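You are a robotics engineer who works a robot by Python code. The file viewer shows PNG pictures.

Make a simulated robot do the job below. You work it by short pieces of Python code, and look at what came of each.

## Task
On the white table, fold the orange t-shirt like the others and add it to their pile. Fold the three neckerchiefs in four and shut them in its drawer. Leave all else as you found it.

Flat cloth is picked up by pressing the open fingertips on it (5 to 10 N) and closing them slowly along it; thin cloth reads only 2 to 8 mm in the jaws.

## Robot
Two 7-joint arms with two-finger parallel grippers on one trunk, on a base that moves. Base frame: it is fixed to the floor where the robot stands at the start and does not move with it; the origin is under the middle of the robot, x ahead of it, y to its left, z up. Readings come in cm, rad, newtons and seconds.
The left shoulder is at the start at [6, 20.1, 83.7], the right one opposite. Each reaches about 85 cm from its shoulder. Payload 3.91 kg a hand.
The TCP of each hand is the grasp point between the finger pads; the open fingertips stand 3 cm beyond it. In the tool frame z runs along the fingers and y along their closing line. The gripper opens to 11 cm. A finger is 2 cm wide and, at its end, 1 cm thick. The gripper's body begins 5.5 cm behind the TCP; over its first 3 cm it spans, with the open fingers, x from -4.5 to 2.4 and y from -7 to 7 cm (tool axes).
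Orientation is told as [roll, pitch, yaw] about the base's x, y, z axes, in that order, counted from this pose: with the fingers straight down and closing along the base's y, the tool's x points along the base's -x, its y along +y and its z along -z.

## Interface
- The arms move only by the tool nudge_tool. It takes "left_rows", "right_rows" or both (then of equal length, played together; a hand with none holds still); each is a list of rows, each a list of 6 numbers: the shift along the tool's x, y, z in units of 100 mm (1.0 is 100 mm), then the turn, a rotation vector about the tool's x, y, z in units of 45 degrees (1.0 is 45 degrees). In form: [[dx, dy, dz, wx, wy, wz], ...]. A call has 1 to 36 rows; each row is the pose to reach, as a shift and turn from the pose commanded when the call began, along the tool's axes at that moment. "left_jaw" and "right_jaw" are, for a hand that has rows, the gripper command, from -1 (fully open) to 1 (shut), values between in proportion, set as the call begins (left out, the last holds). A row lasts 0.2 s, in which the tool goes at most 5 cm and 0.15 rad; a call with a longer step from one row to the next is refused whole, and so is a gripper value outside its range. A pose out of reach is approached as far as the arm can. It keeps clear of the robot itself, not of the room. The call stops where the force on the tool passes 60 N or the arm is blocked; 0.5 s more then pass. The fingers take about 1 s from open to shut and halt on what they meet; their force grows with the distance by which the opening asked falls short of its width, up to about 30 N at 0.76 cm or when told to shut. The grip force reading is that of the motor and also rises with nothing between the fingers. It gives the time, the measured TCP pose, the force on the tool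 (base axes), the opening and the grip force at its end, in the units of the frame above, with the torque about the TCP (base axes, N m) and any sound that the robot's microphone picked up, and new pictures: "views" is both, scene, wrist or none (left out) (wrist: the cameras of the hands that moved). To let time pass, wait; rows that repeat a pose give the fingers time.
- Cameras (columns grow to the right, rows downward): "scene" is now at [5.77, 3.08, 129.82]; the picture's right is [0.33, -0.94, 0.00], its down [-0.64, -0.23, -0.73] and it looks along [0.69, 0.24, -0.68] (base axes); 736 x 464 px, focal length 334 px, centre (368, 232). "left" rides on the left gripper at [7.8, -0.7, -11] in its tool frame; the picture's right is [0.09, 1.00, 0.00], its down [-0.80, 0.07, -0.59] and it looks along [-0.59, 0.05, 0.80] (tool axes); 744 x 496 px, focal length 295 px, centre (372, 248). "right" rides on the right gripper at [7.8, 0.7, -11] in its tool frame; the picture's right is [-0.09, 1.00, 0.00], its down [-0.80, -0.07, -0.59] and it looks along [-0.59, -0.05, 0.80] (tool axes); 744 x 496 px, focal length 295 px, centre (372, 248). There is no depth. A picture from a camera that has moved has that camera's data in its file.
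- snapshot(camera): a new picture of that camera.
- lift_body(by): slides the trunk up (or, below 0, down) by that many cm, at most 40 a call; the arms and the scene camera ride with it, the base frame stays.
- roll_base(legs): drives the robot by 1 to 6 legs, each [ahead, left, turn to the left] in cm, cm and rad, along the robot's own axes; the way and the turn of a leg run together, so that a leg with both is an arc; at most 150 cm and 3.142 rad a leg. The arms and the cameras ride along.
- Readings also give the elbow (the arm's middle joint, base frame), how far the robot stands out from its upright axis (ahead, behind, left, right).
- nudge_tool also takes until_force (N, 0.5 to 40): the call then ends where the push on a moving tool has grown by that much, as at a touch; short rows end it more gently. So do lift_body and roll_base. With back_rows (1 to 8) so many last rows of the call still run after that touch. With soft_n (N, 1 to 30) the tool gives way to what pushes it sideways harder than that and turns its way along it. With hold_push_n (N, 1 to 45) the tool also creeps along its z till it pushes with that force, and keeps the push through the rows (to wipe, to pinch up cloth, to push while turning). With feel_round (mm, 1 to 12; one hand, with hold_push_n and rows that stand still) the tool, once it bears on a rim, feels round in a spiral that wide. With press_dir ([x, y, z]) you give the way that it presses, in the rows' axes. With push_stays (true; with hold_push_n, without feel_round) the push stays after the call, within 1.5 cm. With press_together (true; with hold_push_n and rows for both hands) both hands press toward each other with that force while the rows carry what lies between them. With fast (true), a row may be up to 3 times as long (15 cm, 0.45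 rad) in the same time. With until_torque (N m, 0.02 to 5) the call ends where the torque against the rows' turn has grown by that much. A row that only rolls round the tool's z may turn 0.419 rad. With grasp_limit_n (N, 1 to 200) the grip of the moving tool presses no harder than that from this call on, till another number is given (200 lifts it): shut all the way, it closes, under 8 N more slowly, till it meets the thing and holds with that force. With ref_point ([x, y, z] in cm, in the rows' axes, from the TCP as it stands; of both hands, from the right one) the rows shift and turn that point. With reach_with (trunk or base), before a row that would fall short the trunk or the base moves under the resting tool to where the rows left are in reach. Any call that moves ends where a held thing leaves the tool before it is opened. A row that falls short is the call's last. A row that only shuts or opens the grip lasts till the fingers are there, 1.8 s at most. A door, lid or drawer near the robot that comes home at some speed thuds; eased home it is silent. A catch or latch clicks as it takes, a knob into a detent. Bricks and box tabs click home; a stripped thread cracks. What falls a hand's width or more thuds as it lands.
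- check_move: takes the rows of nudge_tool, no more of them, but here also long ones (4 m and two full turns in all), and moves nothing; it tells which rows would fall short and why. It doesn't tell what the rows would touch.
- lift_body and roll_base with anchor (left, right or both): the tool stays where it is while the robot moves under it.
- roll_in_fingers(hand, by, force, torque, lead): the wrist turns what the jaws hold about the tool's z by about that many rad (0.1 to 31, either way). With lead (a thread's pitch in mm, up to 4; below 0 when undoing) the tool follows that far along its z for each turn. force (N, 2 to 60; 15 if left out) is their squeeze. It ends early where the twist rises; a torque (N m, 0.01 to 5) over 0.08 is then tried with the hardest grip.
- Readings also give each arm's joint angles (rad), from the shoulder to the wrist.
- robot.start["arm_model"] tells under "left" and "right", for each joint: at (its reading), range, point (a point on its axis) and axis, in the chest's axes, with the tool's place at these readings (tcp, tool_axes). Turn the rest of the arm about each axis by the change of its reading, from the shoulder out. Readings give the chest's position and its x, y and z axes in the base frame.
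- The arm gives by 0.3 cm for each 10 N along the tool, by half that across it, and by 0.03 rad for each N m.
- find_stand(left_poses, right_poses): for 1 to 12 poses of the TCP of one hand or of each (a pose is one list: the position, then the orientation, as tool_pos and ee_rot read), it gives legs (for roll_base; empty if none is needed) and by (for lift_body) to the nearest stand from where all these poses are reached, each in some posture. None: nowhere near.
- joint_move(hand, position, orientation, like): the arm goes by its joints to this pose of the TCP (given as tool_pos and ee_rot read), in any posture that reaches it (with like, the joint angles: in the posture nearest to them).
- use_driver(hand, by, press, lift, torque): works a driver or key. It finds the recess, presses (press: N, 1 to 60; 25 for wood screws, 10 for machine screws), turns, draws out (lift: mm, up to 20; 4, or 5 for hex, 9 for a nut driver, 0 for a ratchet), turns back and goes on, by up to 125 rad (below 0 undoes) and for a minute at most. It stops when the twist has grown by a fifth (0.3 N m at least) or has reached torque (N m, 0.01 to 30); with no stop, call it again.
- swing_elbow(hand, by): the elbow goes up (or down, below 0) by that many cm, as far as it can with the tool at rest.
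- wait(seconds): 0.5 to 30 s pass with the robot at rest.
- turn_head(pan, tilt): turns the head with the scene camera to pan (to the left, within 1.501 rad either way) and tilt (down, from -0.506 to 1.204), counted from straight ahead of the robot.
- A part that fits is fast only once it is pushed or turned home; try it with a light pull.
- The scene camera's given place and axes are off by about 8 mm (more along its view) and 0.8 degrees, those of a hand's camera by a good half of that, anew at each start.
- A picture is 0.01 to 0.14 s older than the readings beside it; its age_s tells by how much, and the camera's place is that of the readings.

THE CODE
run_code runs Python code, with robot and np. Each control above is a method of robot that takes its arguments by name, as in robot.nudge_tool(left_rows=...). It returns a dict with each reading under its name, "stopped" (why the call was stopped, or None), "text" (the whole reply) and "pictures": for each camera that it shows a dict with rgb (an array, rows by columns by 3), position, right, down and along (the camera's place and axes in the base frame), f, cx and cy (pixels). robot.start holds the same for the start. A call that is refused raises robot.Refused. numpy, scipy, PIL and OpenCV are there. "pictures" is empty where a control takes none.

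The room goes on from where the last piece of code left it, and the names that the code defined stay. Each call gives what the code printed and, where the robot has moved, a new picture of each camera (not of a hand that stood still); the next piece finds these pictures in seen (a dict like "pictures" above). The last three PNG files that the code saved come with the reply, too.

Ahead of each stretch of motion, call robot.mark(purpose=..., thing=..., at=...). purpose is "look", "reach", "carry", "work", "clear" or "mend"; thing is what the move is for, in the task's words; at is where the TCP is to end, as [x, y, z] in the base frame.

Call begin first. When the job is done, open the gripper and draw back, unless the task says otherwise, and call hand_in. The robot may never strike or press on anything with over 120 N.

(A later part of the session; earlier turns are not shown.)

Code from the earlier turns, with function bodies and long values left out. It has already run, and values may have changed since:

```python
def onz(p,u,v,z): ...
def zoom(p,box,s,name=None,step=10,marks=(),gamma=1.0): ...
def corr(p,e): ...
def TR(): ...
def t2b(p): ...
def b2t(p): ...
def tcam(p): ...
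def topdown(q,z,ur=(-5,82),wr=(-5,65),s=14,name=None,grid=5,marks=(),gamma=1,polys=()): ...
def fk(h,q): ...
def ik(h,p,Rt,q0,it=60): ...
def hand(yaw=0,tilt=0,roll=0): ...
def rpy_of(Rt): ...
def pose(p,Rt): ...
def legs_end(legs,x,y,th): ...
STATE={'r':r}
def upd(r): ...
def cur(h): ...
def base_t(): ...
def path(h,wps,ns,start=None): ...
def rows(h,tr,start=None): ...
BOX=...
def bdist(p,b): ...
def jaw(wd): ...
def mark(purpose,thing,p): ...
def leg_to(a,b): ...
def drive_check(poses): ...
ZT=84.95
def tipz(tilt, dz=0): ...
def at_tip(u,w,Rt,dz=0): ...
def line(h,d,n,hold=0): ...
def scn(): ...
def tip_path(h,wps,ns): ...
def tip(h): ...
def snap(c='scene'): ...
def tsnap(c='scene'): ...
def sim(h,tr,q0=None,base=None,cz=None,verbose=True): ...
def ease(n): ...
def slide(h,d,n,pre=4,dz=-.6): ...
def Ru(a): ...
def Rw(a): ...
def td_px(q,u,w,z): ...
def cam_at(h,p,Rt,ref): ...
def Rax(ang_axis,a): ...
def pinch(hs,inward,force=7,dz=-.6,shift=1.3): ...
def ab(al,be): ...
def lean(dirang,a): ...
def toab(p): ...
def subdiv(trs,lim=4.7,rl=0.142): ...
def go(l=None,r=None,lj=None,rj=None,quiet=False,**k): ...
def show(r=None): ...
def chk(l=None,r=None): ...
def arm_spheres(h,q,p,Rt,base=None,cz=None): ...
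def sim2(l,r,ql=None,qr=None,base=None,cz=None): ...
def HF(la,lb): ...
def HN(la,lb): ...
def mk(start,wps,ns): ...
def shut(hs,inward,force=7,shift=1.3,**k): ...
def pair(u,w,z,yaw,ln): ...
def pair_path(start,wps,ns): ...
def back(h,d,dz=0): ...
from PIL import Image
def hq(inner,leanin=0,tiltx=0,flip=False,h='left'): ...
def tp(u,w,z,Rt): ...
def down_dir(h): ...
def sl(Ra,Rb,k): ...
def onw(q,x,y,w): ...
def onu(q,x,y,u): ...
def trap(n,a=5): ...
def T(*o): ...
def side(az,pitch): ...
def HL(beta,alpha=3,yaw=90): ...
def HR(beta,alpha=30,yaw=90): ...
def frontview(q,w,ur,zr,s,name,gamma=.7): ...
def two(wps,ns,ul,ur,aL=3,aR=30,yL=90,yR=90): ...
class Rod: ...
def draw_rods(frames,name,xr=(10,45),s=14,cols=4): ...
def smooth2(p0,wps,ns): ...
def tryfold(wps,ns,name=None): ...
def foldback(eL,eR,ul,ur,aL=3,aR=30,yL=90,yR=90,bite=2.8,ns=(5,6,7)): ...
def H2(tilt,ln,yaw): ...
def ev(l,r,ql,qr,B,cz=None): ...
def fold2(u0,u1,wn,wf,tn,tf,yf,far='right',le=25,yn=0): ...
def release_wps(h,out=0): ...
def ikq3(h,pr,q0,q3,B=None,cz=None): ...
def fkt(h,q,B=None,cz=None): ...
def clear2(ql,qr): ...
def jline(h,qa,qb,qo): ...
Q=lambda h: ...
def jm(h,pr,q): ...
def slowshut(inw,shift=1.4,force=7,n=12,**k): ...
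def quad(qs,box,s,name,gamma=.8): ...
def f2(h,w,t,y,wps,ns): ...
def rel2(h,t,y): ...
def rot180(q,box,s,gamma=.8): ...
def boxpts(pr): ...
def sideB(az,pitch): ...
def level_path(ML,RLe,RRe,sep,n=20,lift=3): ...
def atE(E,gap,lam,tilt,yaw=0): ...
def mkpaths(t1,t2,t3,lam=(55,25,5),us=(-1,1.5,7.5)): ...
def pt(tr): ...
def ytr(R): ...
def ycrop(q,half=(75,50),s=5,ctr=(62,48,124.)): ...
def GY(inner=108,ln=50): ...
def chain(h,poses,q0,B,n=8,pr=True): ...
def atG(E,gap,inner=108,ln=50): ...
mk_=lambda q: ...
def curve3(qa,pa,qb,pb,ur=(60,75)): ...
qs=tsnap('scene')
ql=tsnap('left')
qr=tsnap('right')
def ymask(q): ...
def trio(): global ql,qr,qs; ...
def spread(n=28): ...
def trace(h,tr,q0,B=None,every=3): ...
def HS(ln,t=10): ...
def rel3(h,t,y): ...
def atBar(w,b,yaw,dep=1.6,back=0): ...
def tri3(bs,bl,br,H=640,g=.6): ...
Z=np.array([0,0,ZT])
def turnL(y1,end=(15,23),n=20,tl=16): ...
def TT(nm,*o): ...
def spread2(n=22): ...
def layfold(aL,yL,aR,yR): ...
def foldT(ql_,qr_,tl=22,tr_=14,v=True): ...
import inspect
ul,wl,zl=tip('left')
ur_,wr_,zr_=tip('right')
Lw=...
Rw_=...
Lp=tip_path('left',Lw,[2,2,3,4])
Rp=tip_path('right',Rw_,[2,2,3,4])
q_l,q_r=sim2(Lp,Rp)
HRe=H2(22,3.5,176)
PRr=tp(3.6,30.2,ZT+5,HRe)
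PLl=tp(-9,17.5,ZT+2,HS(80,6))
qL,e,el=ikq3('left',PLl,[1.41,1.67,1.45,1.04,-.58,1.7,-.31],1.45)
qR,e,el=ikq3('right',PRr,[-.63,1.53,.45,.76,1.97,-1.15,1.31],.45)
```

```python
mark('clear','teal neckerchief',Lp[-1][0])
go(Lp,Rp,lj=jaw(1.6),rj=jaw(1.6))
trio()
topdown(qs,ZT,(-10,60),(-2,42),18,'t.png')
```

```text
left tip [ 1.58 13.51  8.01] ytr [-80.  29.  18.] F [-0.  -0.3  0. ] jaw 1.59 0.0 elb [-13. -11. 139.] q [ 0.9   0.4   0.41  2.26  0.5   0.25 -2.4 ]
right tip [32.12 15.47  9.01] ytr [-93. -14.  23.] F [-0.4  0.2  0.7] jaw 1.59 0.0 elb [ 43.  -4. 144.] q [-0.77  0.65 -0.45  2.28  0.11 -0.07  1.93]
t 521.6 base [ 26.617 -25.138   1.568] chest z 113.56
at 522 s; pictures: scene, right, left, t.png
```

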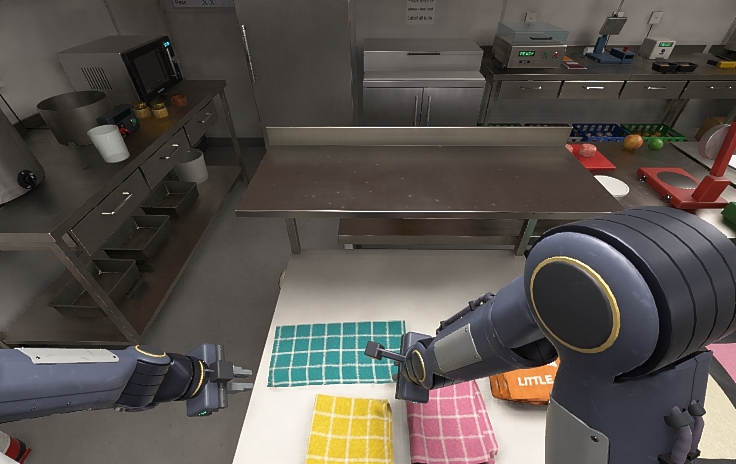

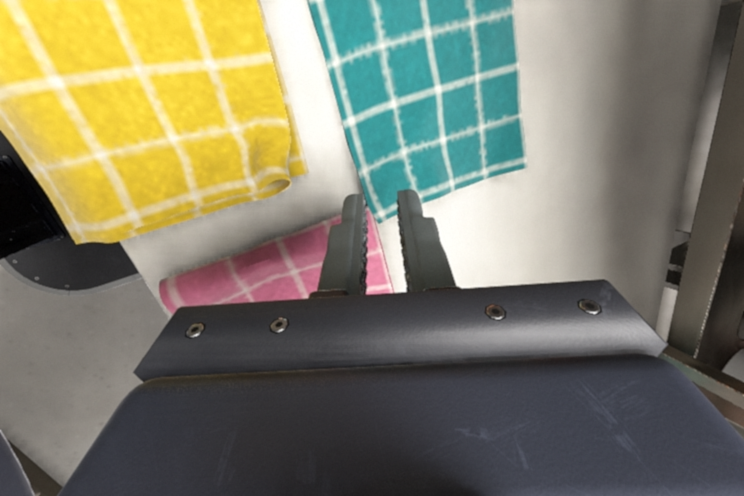

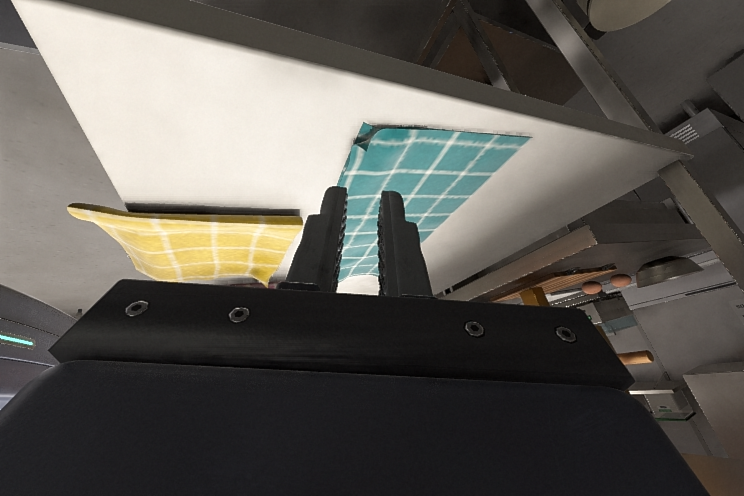

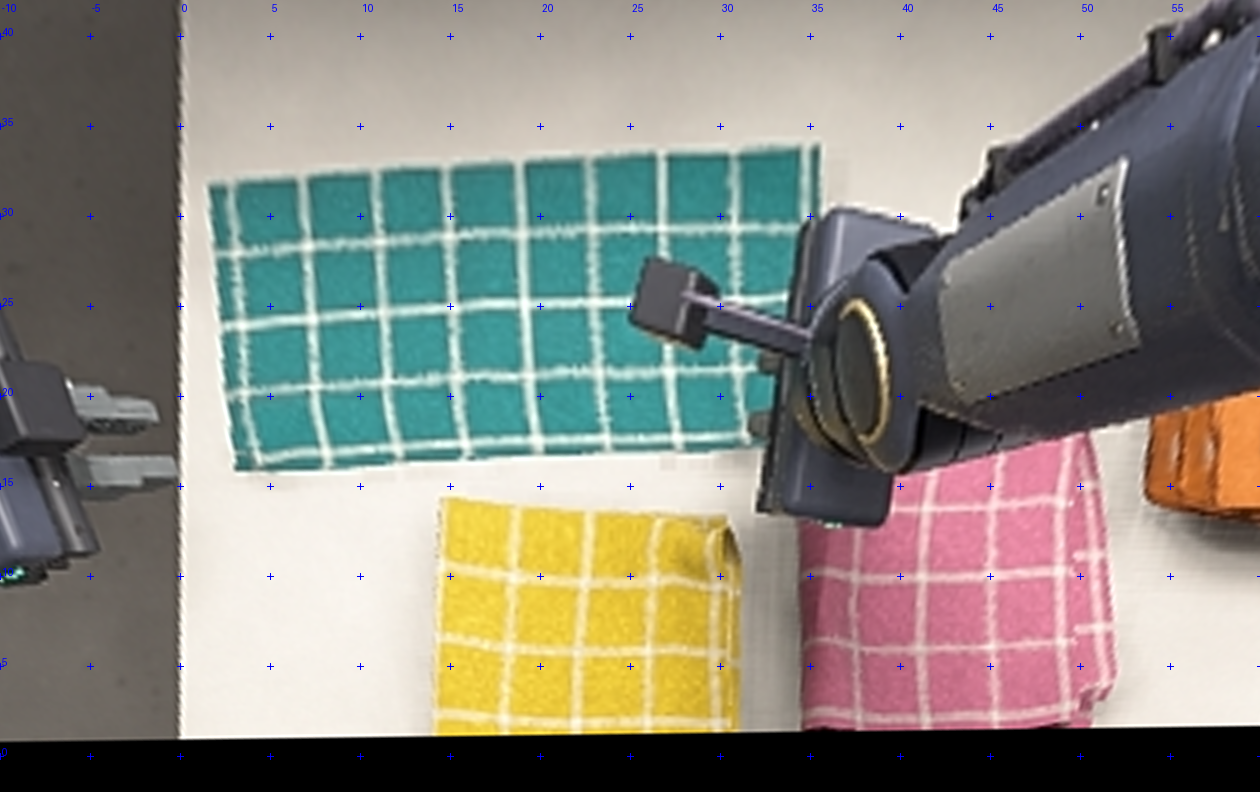

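```python
tri3((255,350,305,400),(330,105,410,185),(330,160,430,260),H=560).save('z.png')
topdown(ql,ZT+.2,(-3,17),(12,36),36,'tl.png',grid=2)
```

```text
at 522 s; pictures: z.png, tl.png
```

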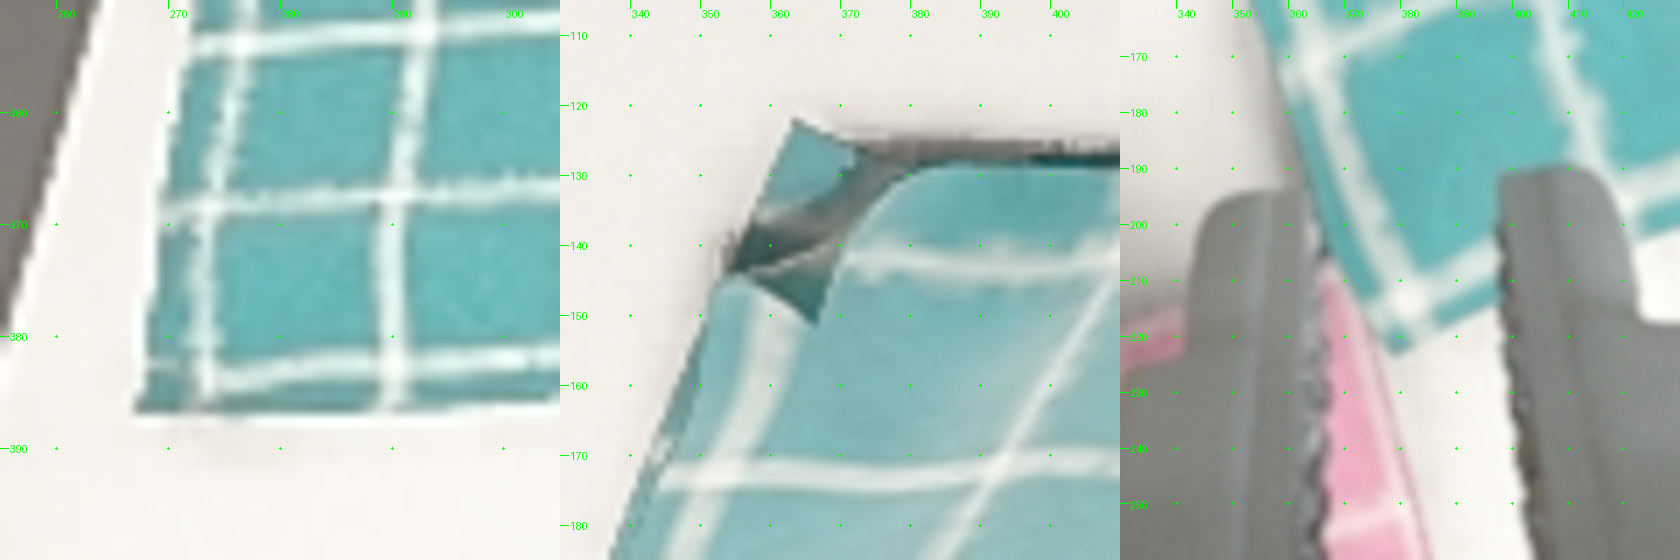

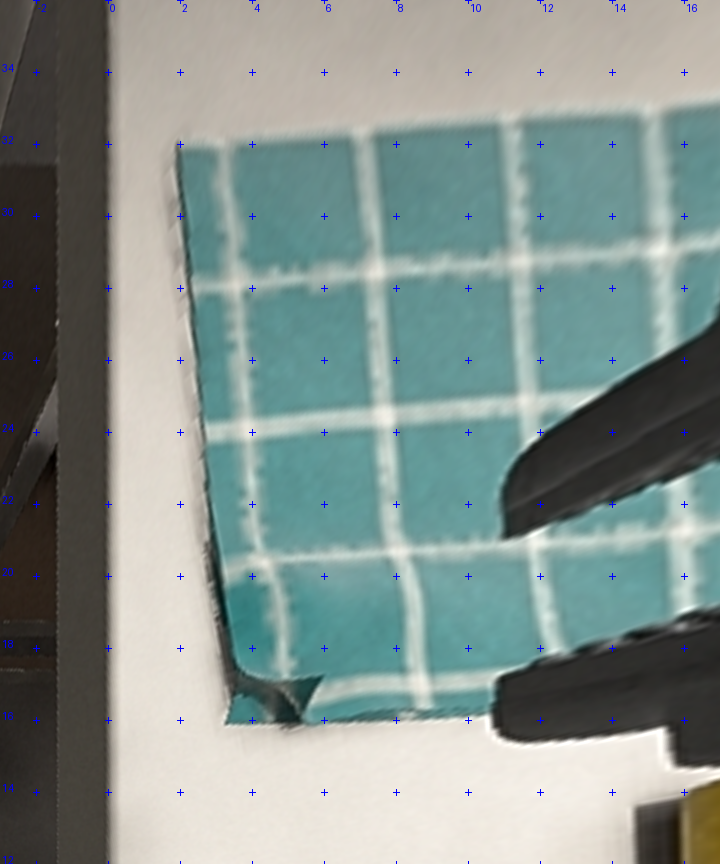

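```python
qc_l=np.array(STATE['r']['left_joint angles']); qc_r=np.array(STATE['r']['right_joint angles'])
PRr=tp(3.4,30.3,ZT+5,HRe); PLl=tp(-9,17.5,ZT+2,HS(80,6))
qL,e,el=ikq3('left',PLl,qL,1.45); qR,e,el=ikq3('right',PRr,qR,.45)
jline('left',qc_l,qL,qc_r); jline('right',qc_r,qR,qL)
mark('reach','teal neckerchief',PLl[0]); r=jm('left',PLl,qL); show(r)
if not r.get('stopped'):
    mark('reach','teal neckerchief',PRr[0]); r=jm('right',PRr,qR); show(r)
trio()
```

```text
left lowest tip 2.0 arms 20.6 {} dq [ 0.51  1.26  1.04 -1.21 -1.08  1.45  2.09]
right lowest tip 5.0 arms 11.4 {'shelf': (4.0, 'cam'), 'top': (4.3, 'fi')} dq [ 0.13  0.89  0.9  -1.54  1.87 -1.09 -0.63]
left tip [-9.04 17.47  1.93] ytr [  6.   1. -80.] F [ 0.  -0.7 -0.1] jaw 1.59 0.0 elb [-24. -14. 100.] q [ 1.41  1.63  1.38  1.04 -0.52  1.68 -0.35]
right tip [32.11 15.56  9.  ] ytr [-93. -14.  23.] F [-0.2  0.4  0.2] jaw 1.59 0.1 elb [ 43.  -4. 144.] q [-0.76  0.65 -0.45  2.28  0.09 -0.07  1.95]
t 524.7 base [ 26.617 -25.138   1.568] chest z 113.62
left tip [-9.03 17.47  1.94] ytr [  6.   1. -80.] F [-0.2 -0.6  0.3] jaw 1.59 0.1 elb [-24. -14. 100.] q [ 1.41  1.63  1.38  1.05 -0.52  1.68 -0.35]
right tip [ 3.38 30.31  5.01] ytr [177. -22.   2.] F [-0.1  0.5  0.1] jaw 1.59 0.1 elb [ 29.   8. 122.] q [-0.64  1.54  0.44  0.74  1.99 -1.15  1.31]
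t 528.6 base [ 26.617 -25.138   1.568] chest z 113.71
at 529 s; pictures: scene, right, left
```

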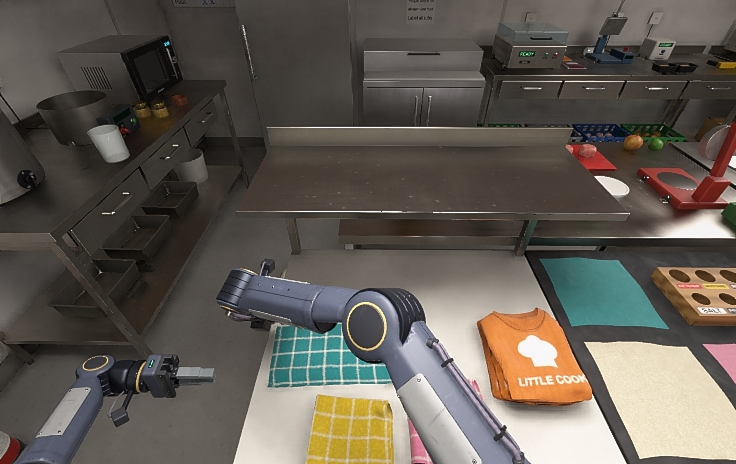

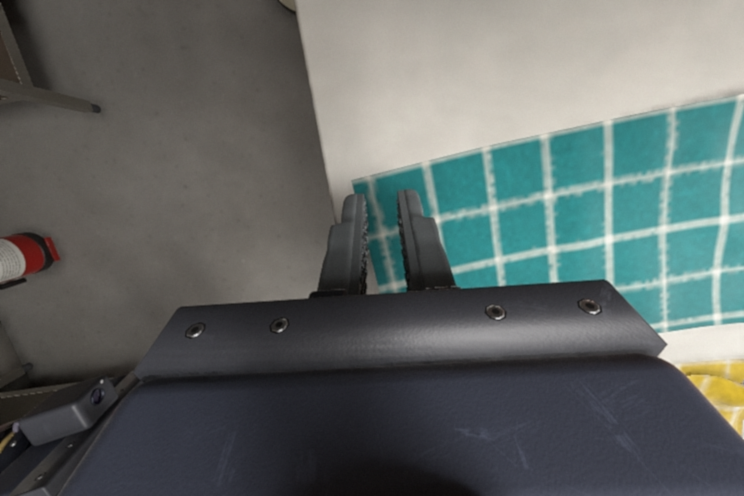

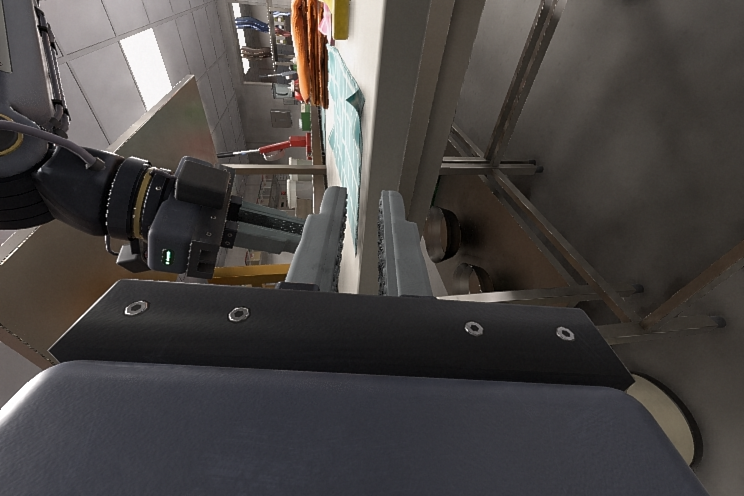

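```python
import types
fs=[k for k,v in globals().items() if isinstance(v,types.FunctionType)]
print(fs)
topdown(qr,ZT+.15,(-3,15),(22,37),48,'tr.png',grid=1)
print(onz(qr,351.5,181,ZT+.15))
```

```text
['ray', 'onz', 'proj', 'tri', 'crop', 'zoom', 'mosaic', 'around', 'least_squares', 'toolR', 'corr', 'fit', 'cal', 'TR', 't2b', 'b2t', 'tcam', 'topdown', 'fk', 'ik', 'hand', 'rpy_of', 'pose', 'legs_end', 'upd', 'cur', 'base_t', 'show', 'path', 'rows', 'bdist', 'sim', 'go', 'jaw', 'mark', 'leg_to', 'drive_check', 'tipz', 'at_tip', 'line', 'down_dir', 'scn', 'tip_path', 'tip', 'snap', 'tsnap', 'ease', 'slide', 'Ru', 'Rw', 'td_px', 'tp', 'cam_at', 'Rax', 'pinch', 'ab', 'lean', 'toab', 'subdiv', 'chk', 'arm_spheres', 'sim2', 'HF', 'HN', 'mk', 'shut', 'pair', 'pair_path', 'back', 'hq', 'sl', 'onw', 'onu', 'trap', 'T', 'side', 'level_path', 'HL', 'HR', 'frontview', 'two', 'draw_rods', 'smooth2', 'tryfold', 'foldback', 'H2', 'fold2', 'ev', 'release_wps', 'ikq3', 'fkt', 'clear2', 'jline', 'Q', 'jm', 'slowshut', 'quad', 'f2', 'rel2', 'rot180', 'boxpts', 'sideB', 'atE', 'mkpaths', 'pt', 'ytr', 'ycrop', 'GY', 'chain', 'atG', 'mk_', 'curve3', 'ymask', 'trio', 'spread', 'trace', 'HS', 'rel3', 'atBar', 'tri3', 'turnL', 'TT', 'spread2', 'layfold', 'foldT']
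[ 1.706 31.891 85.1  ]
at 529 s; pictures: tr.png
```

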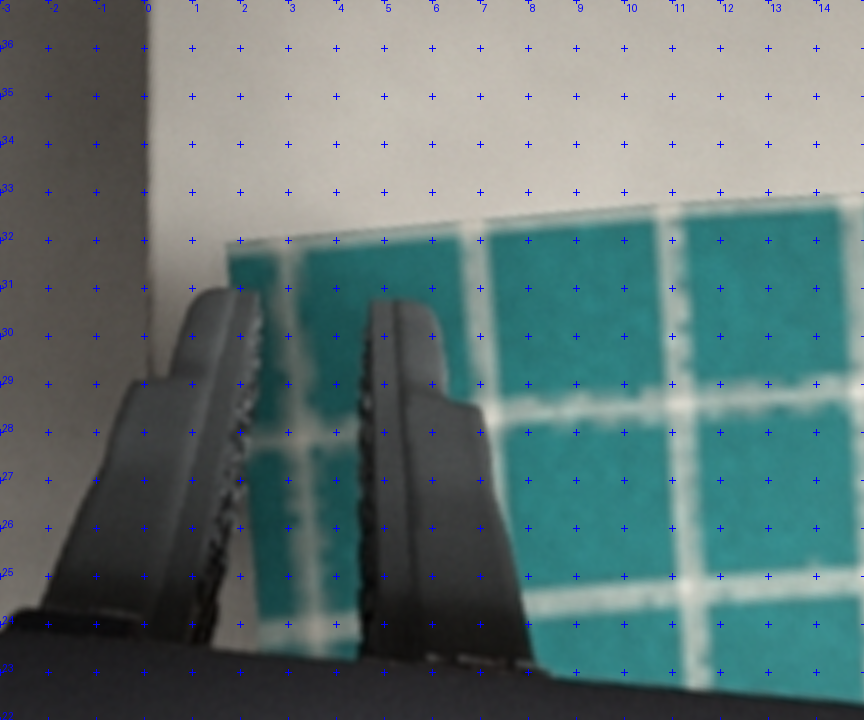

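```python
print(Q('right'))
```

```text
[-0.644  1.536  0.44   0.745  1.986 -1.15   1.309]
at 529 s; pictures: none, as the robot has not moved
```

```python
def istraj(v):
    return isinstance(v,list) and len(v)>2 and isinstance(v[0],tuple) and len(v[0])==2 and getattr(v[0][1],'shape',None)==(3,3)
for k,v in list(globals().items()):
    vs=[(k,v)] if istraj(v) else ([(k+'.'+str(kk),vv) for kk,vv in v.items() if istraj(vv)] if isinstance(v,dict) and k!='__builtins__' else [])
    for nm,t in vs:
        P=np.array([p for p,_ in t]); L=np.linalg.norm(P-P[0],axis=1)
        if L.max()<3: print(nm,len(t),(t[0][0]+t[0][1]@[0,0,3]-Z).round(2),L.round(2),(P[-1]-P[0]).round(2))
import linecache
ks=[k for k in linecache.cache.keys() if not k.startswith('/usr') and 'site-packages' not in k]
print(len(ks),ks[-8:])
```

```text
t2l 4 [58.41 14.68  7.75] [0.   0.78 1.56 2.34] [-0.51 -1.33 -1.86]
t2r 4 [67.74 14.27  8.25] [0.   0.91 1.83 2.74] [-0.54 -1.93 -1.87]
L2 9 [-2.52 13.3   1.89] [0.   1.25 1.77 1.82 2.21 2.53 2.13 1.75 2.79] [ 2.3  -0.1  -1.57]
286 ['code277', 'code278', 'code279', 'code280', 'code281', 'code282', 'code283', 'code284']
at 529 s; pictures: none, as the robot has not moved
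```

```python
hits=[k for k in ks if k.startswith('code') and 'grasp_limit_n=7.5' in ''.join(linecache.cache[k][2])]
print(hits)
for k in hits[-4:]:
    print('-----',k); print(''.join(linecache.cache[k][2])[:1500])
```

```text
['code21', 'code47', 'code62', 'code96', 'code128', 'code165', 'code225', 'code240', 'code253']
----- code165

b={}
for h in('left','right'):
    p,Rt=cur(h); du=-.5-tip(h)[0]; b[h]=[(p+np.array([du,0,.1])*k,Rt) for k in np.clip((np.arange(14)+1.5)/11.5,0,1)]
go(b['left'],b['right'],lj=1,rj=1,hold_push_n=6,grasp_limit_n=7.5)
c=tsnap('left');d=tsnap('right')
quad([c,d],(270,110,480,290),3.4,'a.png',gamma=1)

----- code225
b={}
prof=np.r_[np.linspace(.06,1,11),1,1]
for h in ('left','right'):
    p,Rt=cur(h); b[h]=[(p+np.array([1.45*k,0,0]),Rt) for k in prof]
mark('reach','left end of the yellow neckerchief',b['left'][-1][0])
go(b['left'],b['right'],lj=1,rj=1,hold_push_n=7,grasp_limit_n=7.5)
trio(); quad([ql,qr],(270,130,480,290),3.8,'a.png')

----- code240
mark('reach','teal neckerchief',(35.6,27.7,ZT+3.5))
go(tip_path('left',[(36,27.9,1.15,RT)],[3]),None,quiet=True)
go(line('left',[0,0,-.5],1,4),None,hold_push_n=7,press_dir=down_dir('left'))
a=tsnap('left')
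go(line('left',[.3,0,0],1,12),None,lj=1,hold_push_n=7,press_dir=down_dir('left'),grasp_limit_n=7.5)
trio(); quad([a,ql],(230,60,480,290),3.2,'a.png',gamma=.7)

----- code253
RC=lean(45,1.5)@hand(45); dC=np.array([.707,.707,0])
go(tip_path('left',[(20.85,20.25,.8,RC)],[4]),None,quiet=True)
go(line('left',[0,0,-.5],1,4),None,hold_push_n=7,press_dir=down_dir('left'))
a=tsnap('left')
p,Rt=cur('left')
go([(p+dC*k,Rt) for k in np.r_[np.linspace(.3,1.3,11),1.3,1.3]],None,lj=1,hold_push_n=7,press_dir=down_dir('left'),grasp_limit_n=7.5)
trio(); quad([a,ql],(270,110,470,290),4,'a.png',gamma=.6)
at 529 s; pictures: none, as the robot has not moved
```

```python
RR=tip_path('right',[(3.2,30.45,2.5,HRe),(3.22,30.55,1.1,HRe)],[3,3])
sim('right',RR)
mark('reach','left end of the teal neckerchief',RR[-1][0])
go(None,RR,rj=jaw(3.6),quiet=True,grasp_limit_n=20)
go(None,line('right',[0,0,-.5],1,4),hold_push_n=7,press_dir=down_dir('right'))
trio(); quad([ql,qr],(270,130,480,290),3.8,'a.png')
```

```text
right ikerr 0.00 reach 61..61 dq 0.03 j6 -1.14..-1.10 {} q [-0.63  1.62  0.43  0.69  1.97 -1.1   1.3 ]
left tip [-9.01 17.46  1.93] ytr [  6.   1. -80.] F [-0.1 -0.5  0.1] jaw 1.59 0.0 elb [-24. -14. 100.] q [ 1.41  1.63  1.38  1.05 -0.52  1.68 -0.35]
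right tip [ 3.2  30.59  0.51] ytr [177. -22.   2.] F [ 0.5 -0.7  7.2] jaw 3.59 0.0 elb [ 28.   8. 119.] q [-0.64  1.64  0.43  0.68  1.96 -1.1   1.31]
t 531.3 base [ 26.617 -25.138   1.568] chest z 113.7
at 531 s; pictures: scene, right, a.png
```

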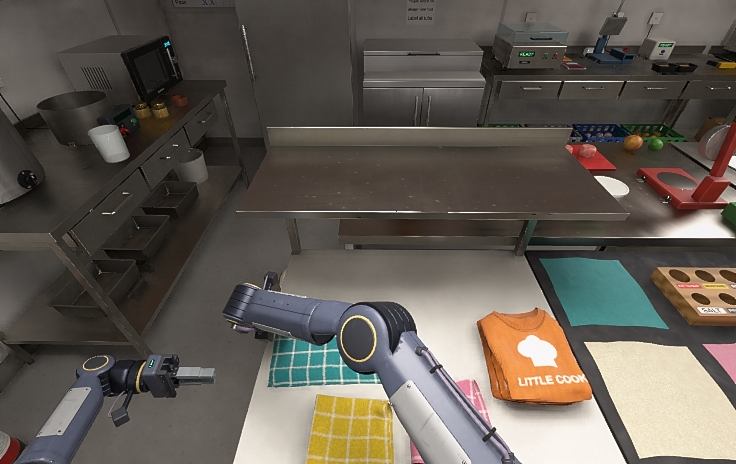

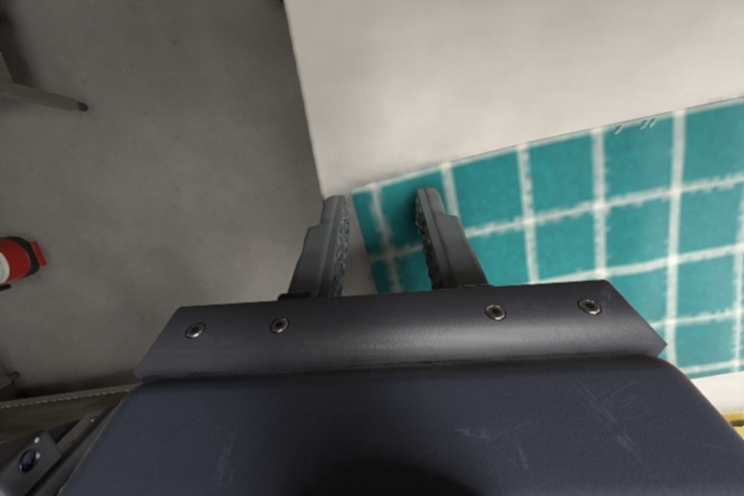

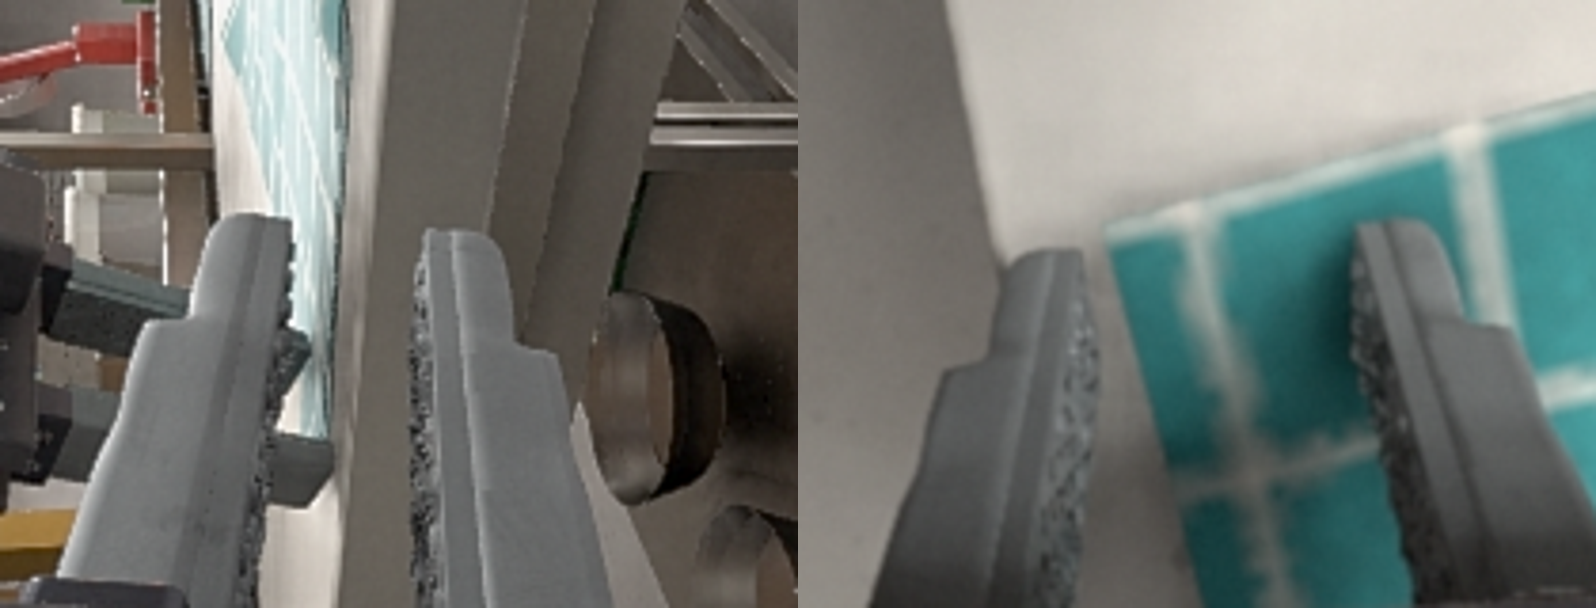

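```python
p,Rt=cur('right')
tr=[(p+np.array([k,0,0]),Rt) for k in np.r_[np.linspace(.31,1.4,11),1.4,1.4]]
mark('reach','left end of the teal neckerchief',tr[-1][0])
go(None,tr,rj=1,hold_push_n=7,press_dir=down_dir('right'),grasp_limit_n=7.5)
trio(); quad([ql,qr],(270,130,480,290),3.8,'a.png',gamma=.7)
```

```text
left tip [-9.01 17.46  1.96] ytr [  6.   1. -80.] F [-0.  -0.5  0.3] jaw 1.59 0.1 elb [-24. -14. 100.] q [ 1.41  1.63  1.38  1.05 -0.52  1.68 -0.35]
right tip [ 4.62 30.62  0.56] ytr [177. -22.   2.] F [0.2 0.1 7.7] jaw 0.22 7.6 elb [ 29.   9. 120.] q [-0.61  1.59  0.42  0.78  1.94 -1.07  1.34]
t 534.3 base [ 26.617 -25.138   1.568] chest z 113.71
at 534 s; pictures: scene, right, a.png
```

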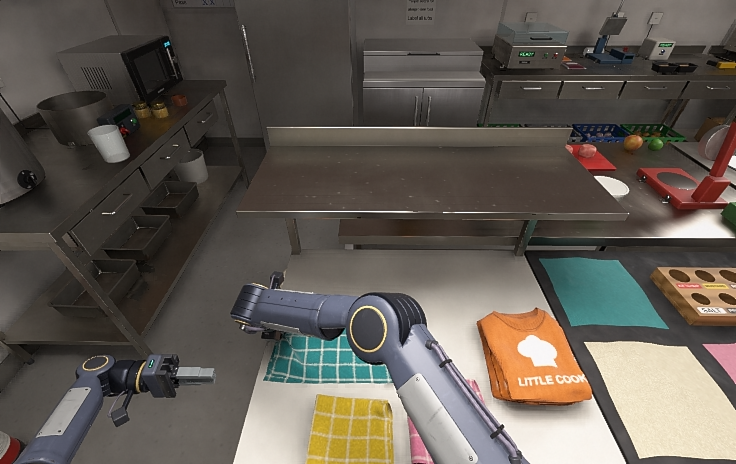

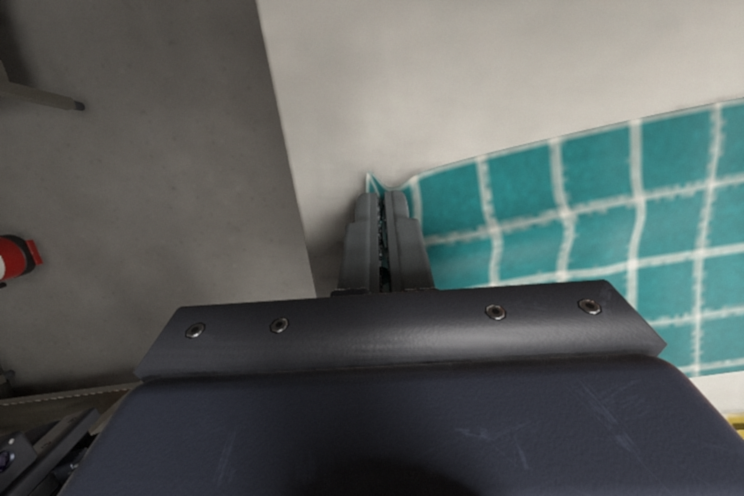

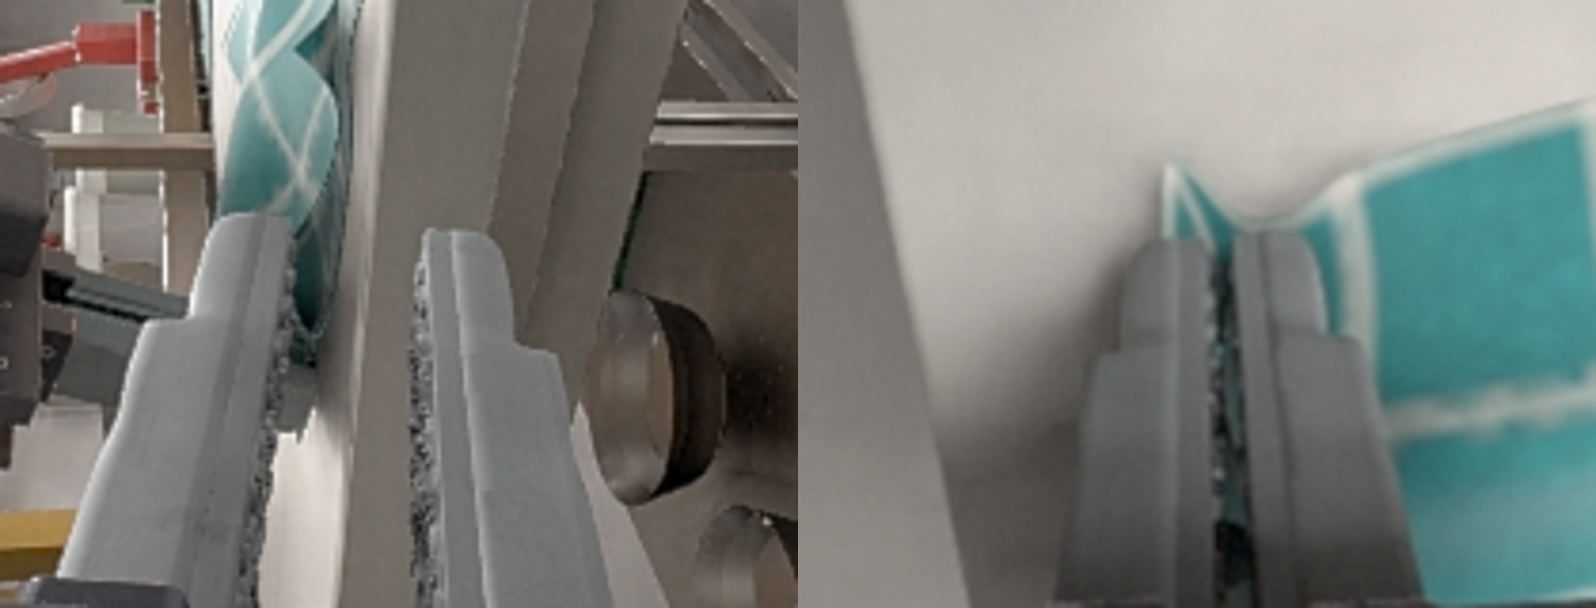

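```python
topdown(qs,ZT,(-6,40),(8,38),26,'t.png')
zoom(ql,(280,20,420,260),4,'l.png',step=20,gamma=.8)
zoom(qr,(330,150,560,320),5,'r.png',step=20,gamma=.7)
```

```text
at 534 s; pictures: t.png, l.png, r.png
```

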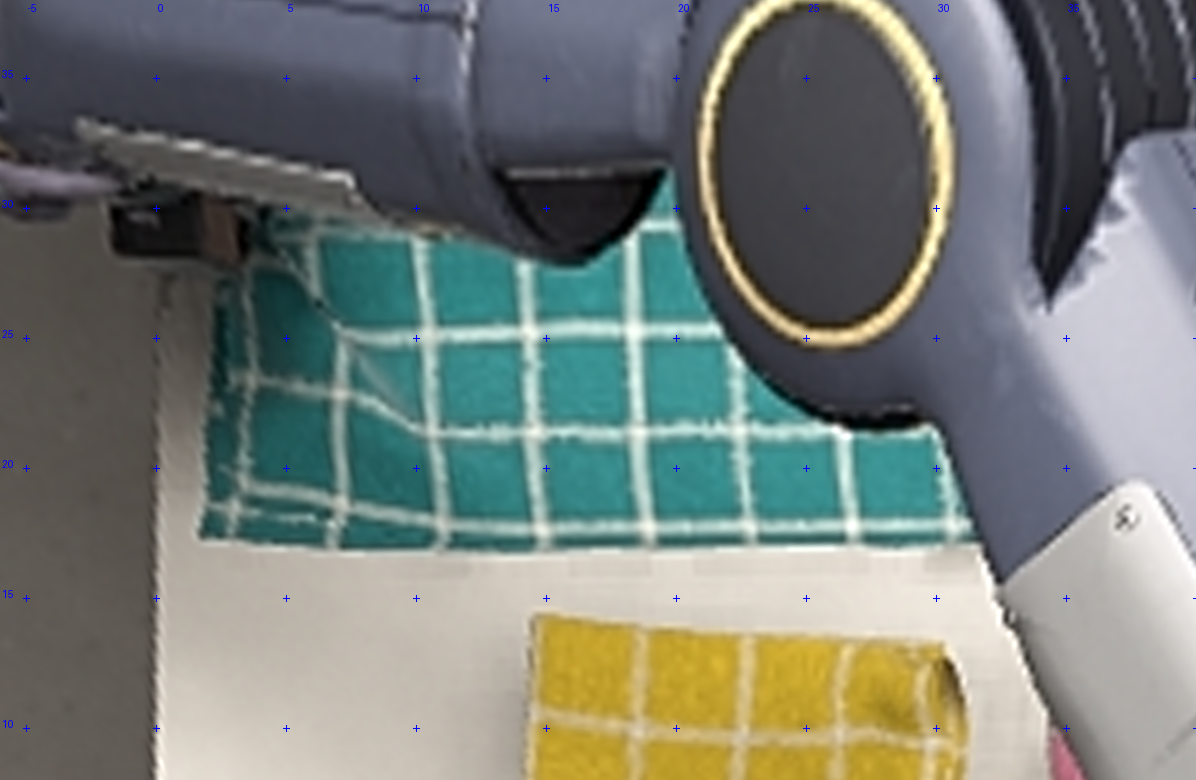

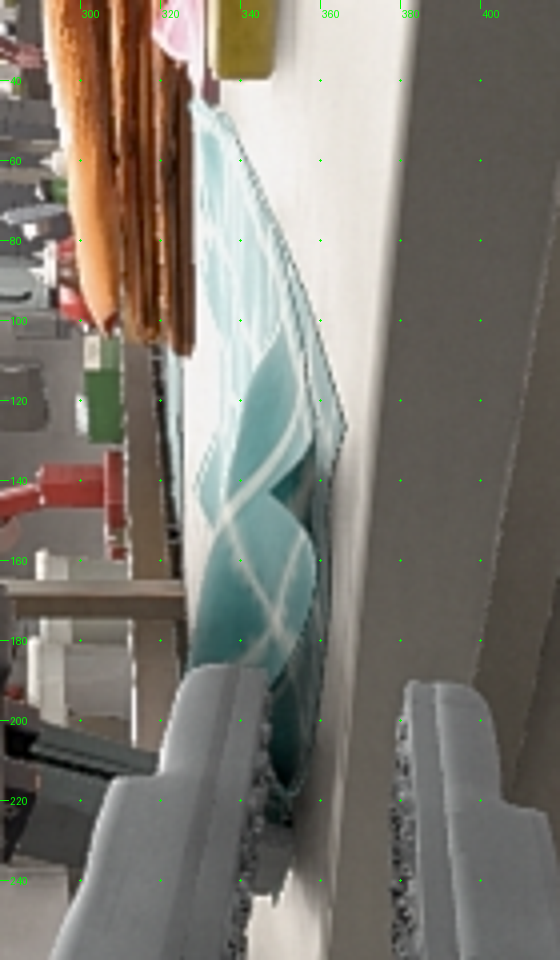

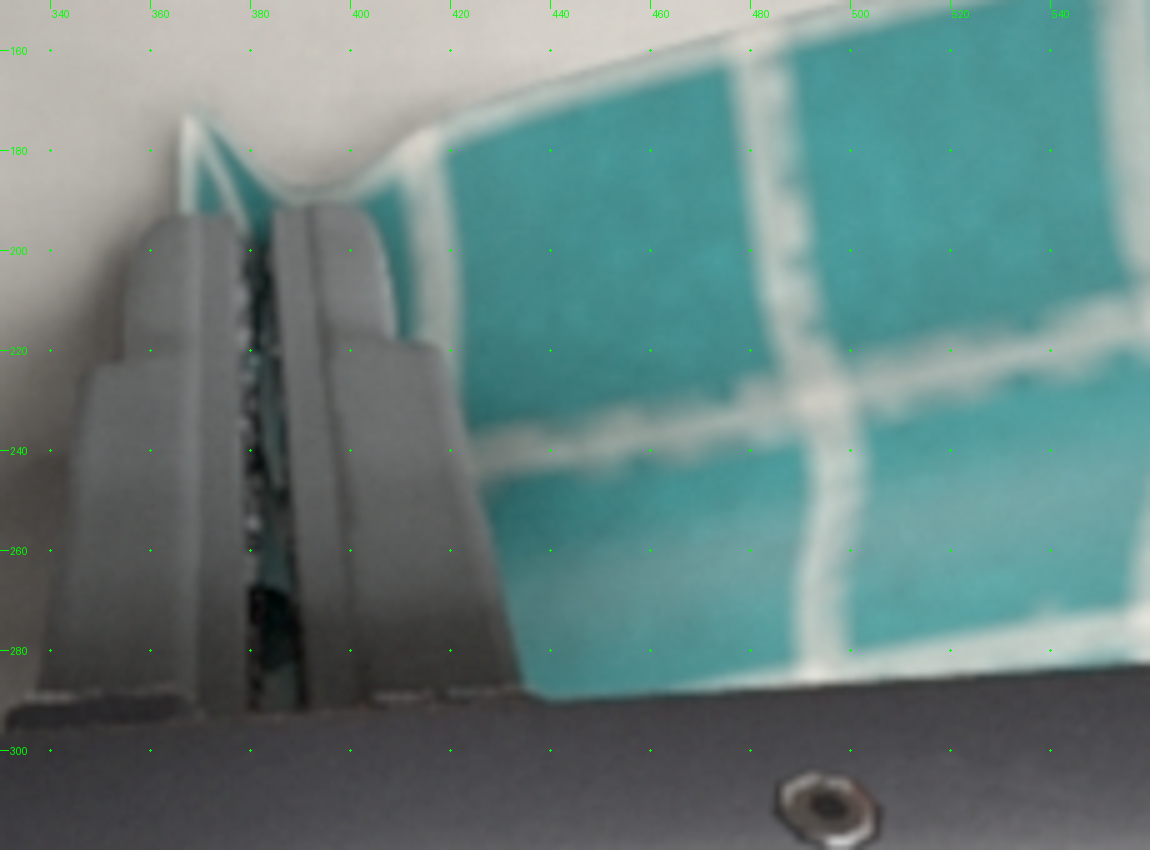

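```python
RR=tip_path('right',[(4.55,30.62,.9,H2(22,3.5,176)),(3.4,30.6,1.7,H2(22.5,1,176)),(-1.2,30.5,2.0,H2(24,-9,176))],[3,3,9])
sim2([cur('left')]*len(RR),RR)
mark('work','teal neckerchief (bring its end to the table edge)',RR[-1][0])
go(None,RR,rj=1,grasp_limit_n=20)
trio(); topdown(qs,ZT,(-8,40),(8,38),26,'t.png'); quad([ql,qr],(250,90,500,290),3.2,'a.png',gamma=.65)
```

```text
left ikerr 0.00 reach 56..56 dq 0.01 j6 1.68..1.68 {} q [ 1.41  1.63  1.38  1.04 -0.52  1.68 -0.35]
right ikerr 0.00 reach 60..60 dq 0.02 j6 -1.08..-0.91 {} q [-0.62  1.6   0.46  0.76  1.94 -0.91  1.42]
arms (8.7, 'fi', 'bo', 14) j7 [-0.35  1.33] [-0.35  1.42]
left tip [-9.03 17.48  1.94] ytr [  6.   1. -80.] F [-0.2 -0.4  0.2] jaw 1.59 0.0 elb [-24. -14. 100.] q [ 1.41  1.63  1.38  1.05 -0.52  1.68 -0.35]
right tip [-1.18 30.46  1.58] ytr [172. -23. -11.] F [-0.2  1.   0.3] jaw 0.18 17.1 elb [ 28.   8. 120.] q [-0.62  1.6   0.47  0.76  1.93 -0.91  1.44]
t 537.6 base [ 26.617 -25.138   1.568] chest z 113.71
at 538 s; pictures: scene, right, t.png, a.png
```

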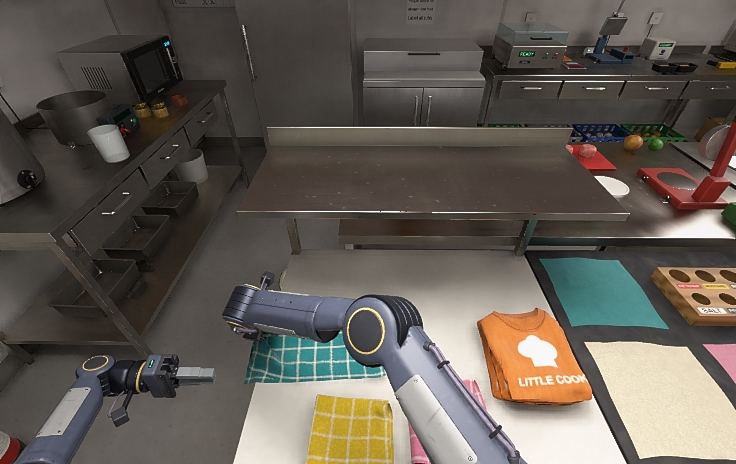

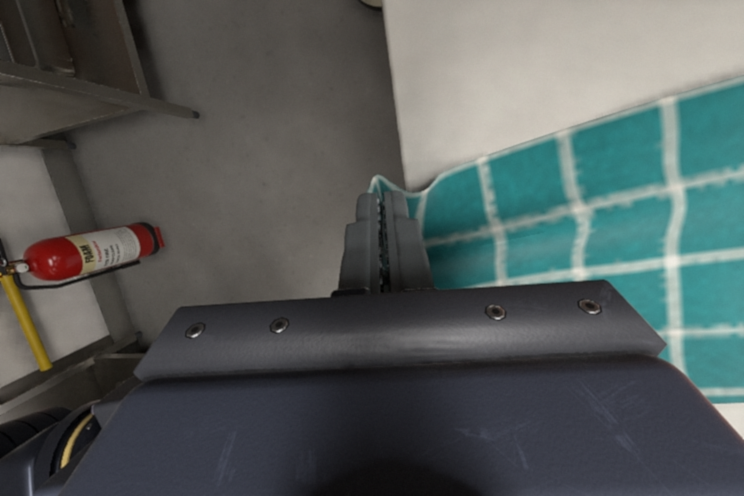

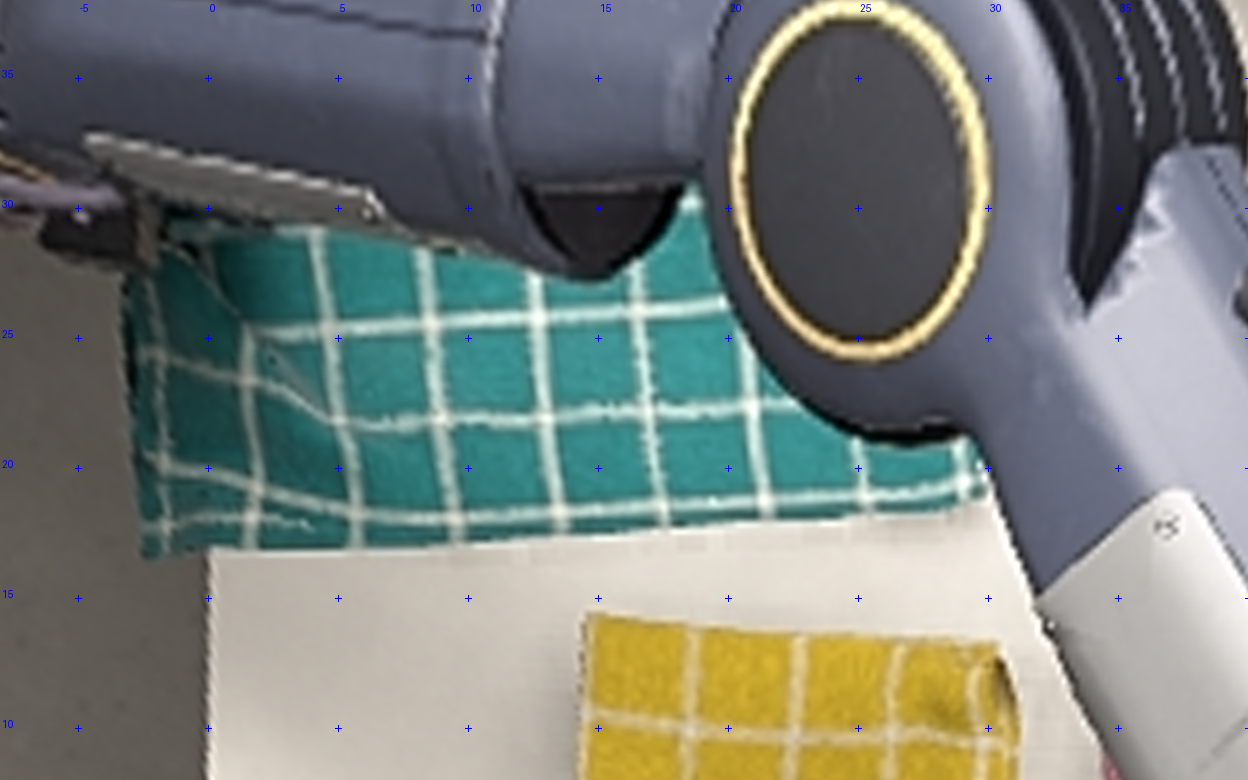

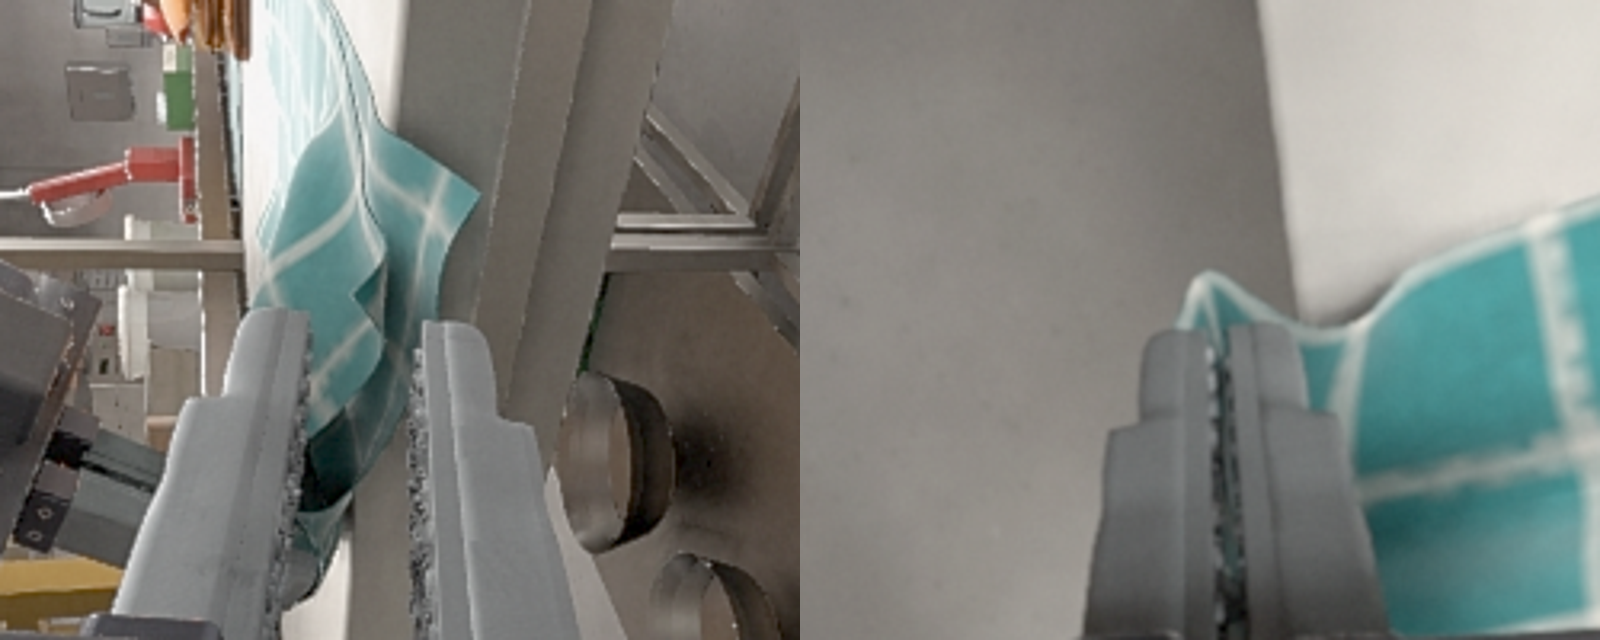

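```python
tri3((235,340,295,395),(325,110,420,250),(330,150,560,320),H=700,g=.7).crop((0,0,1250,700)).save('z.png')
```

```text
at 538 s; pictures: z.png
```

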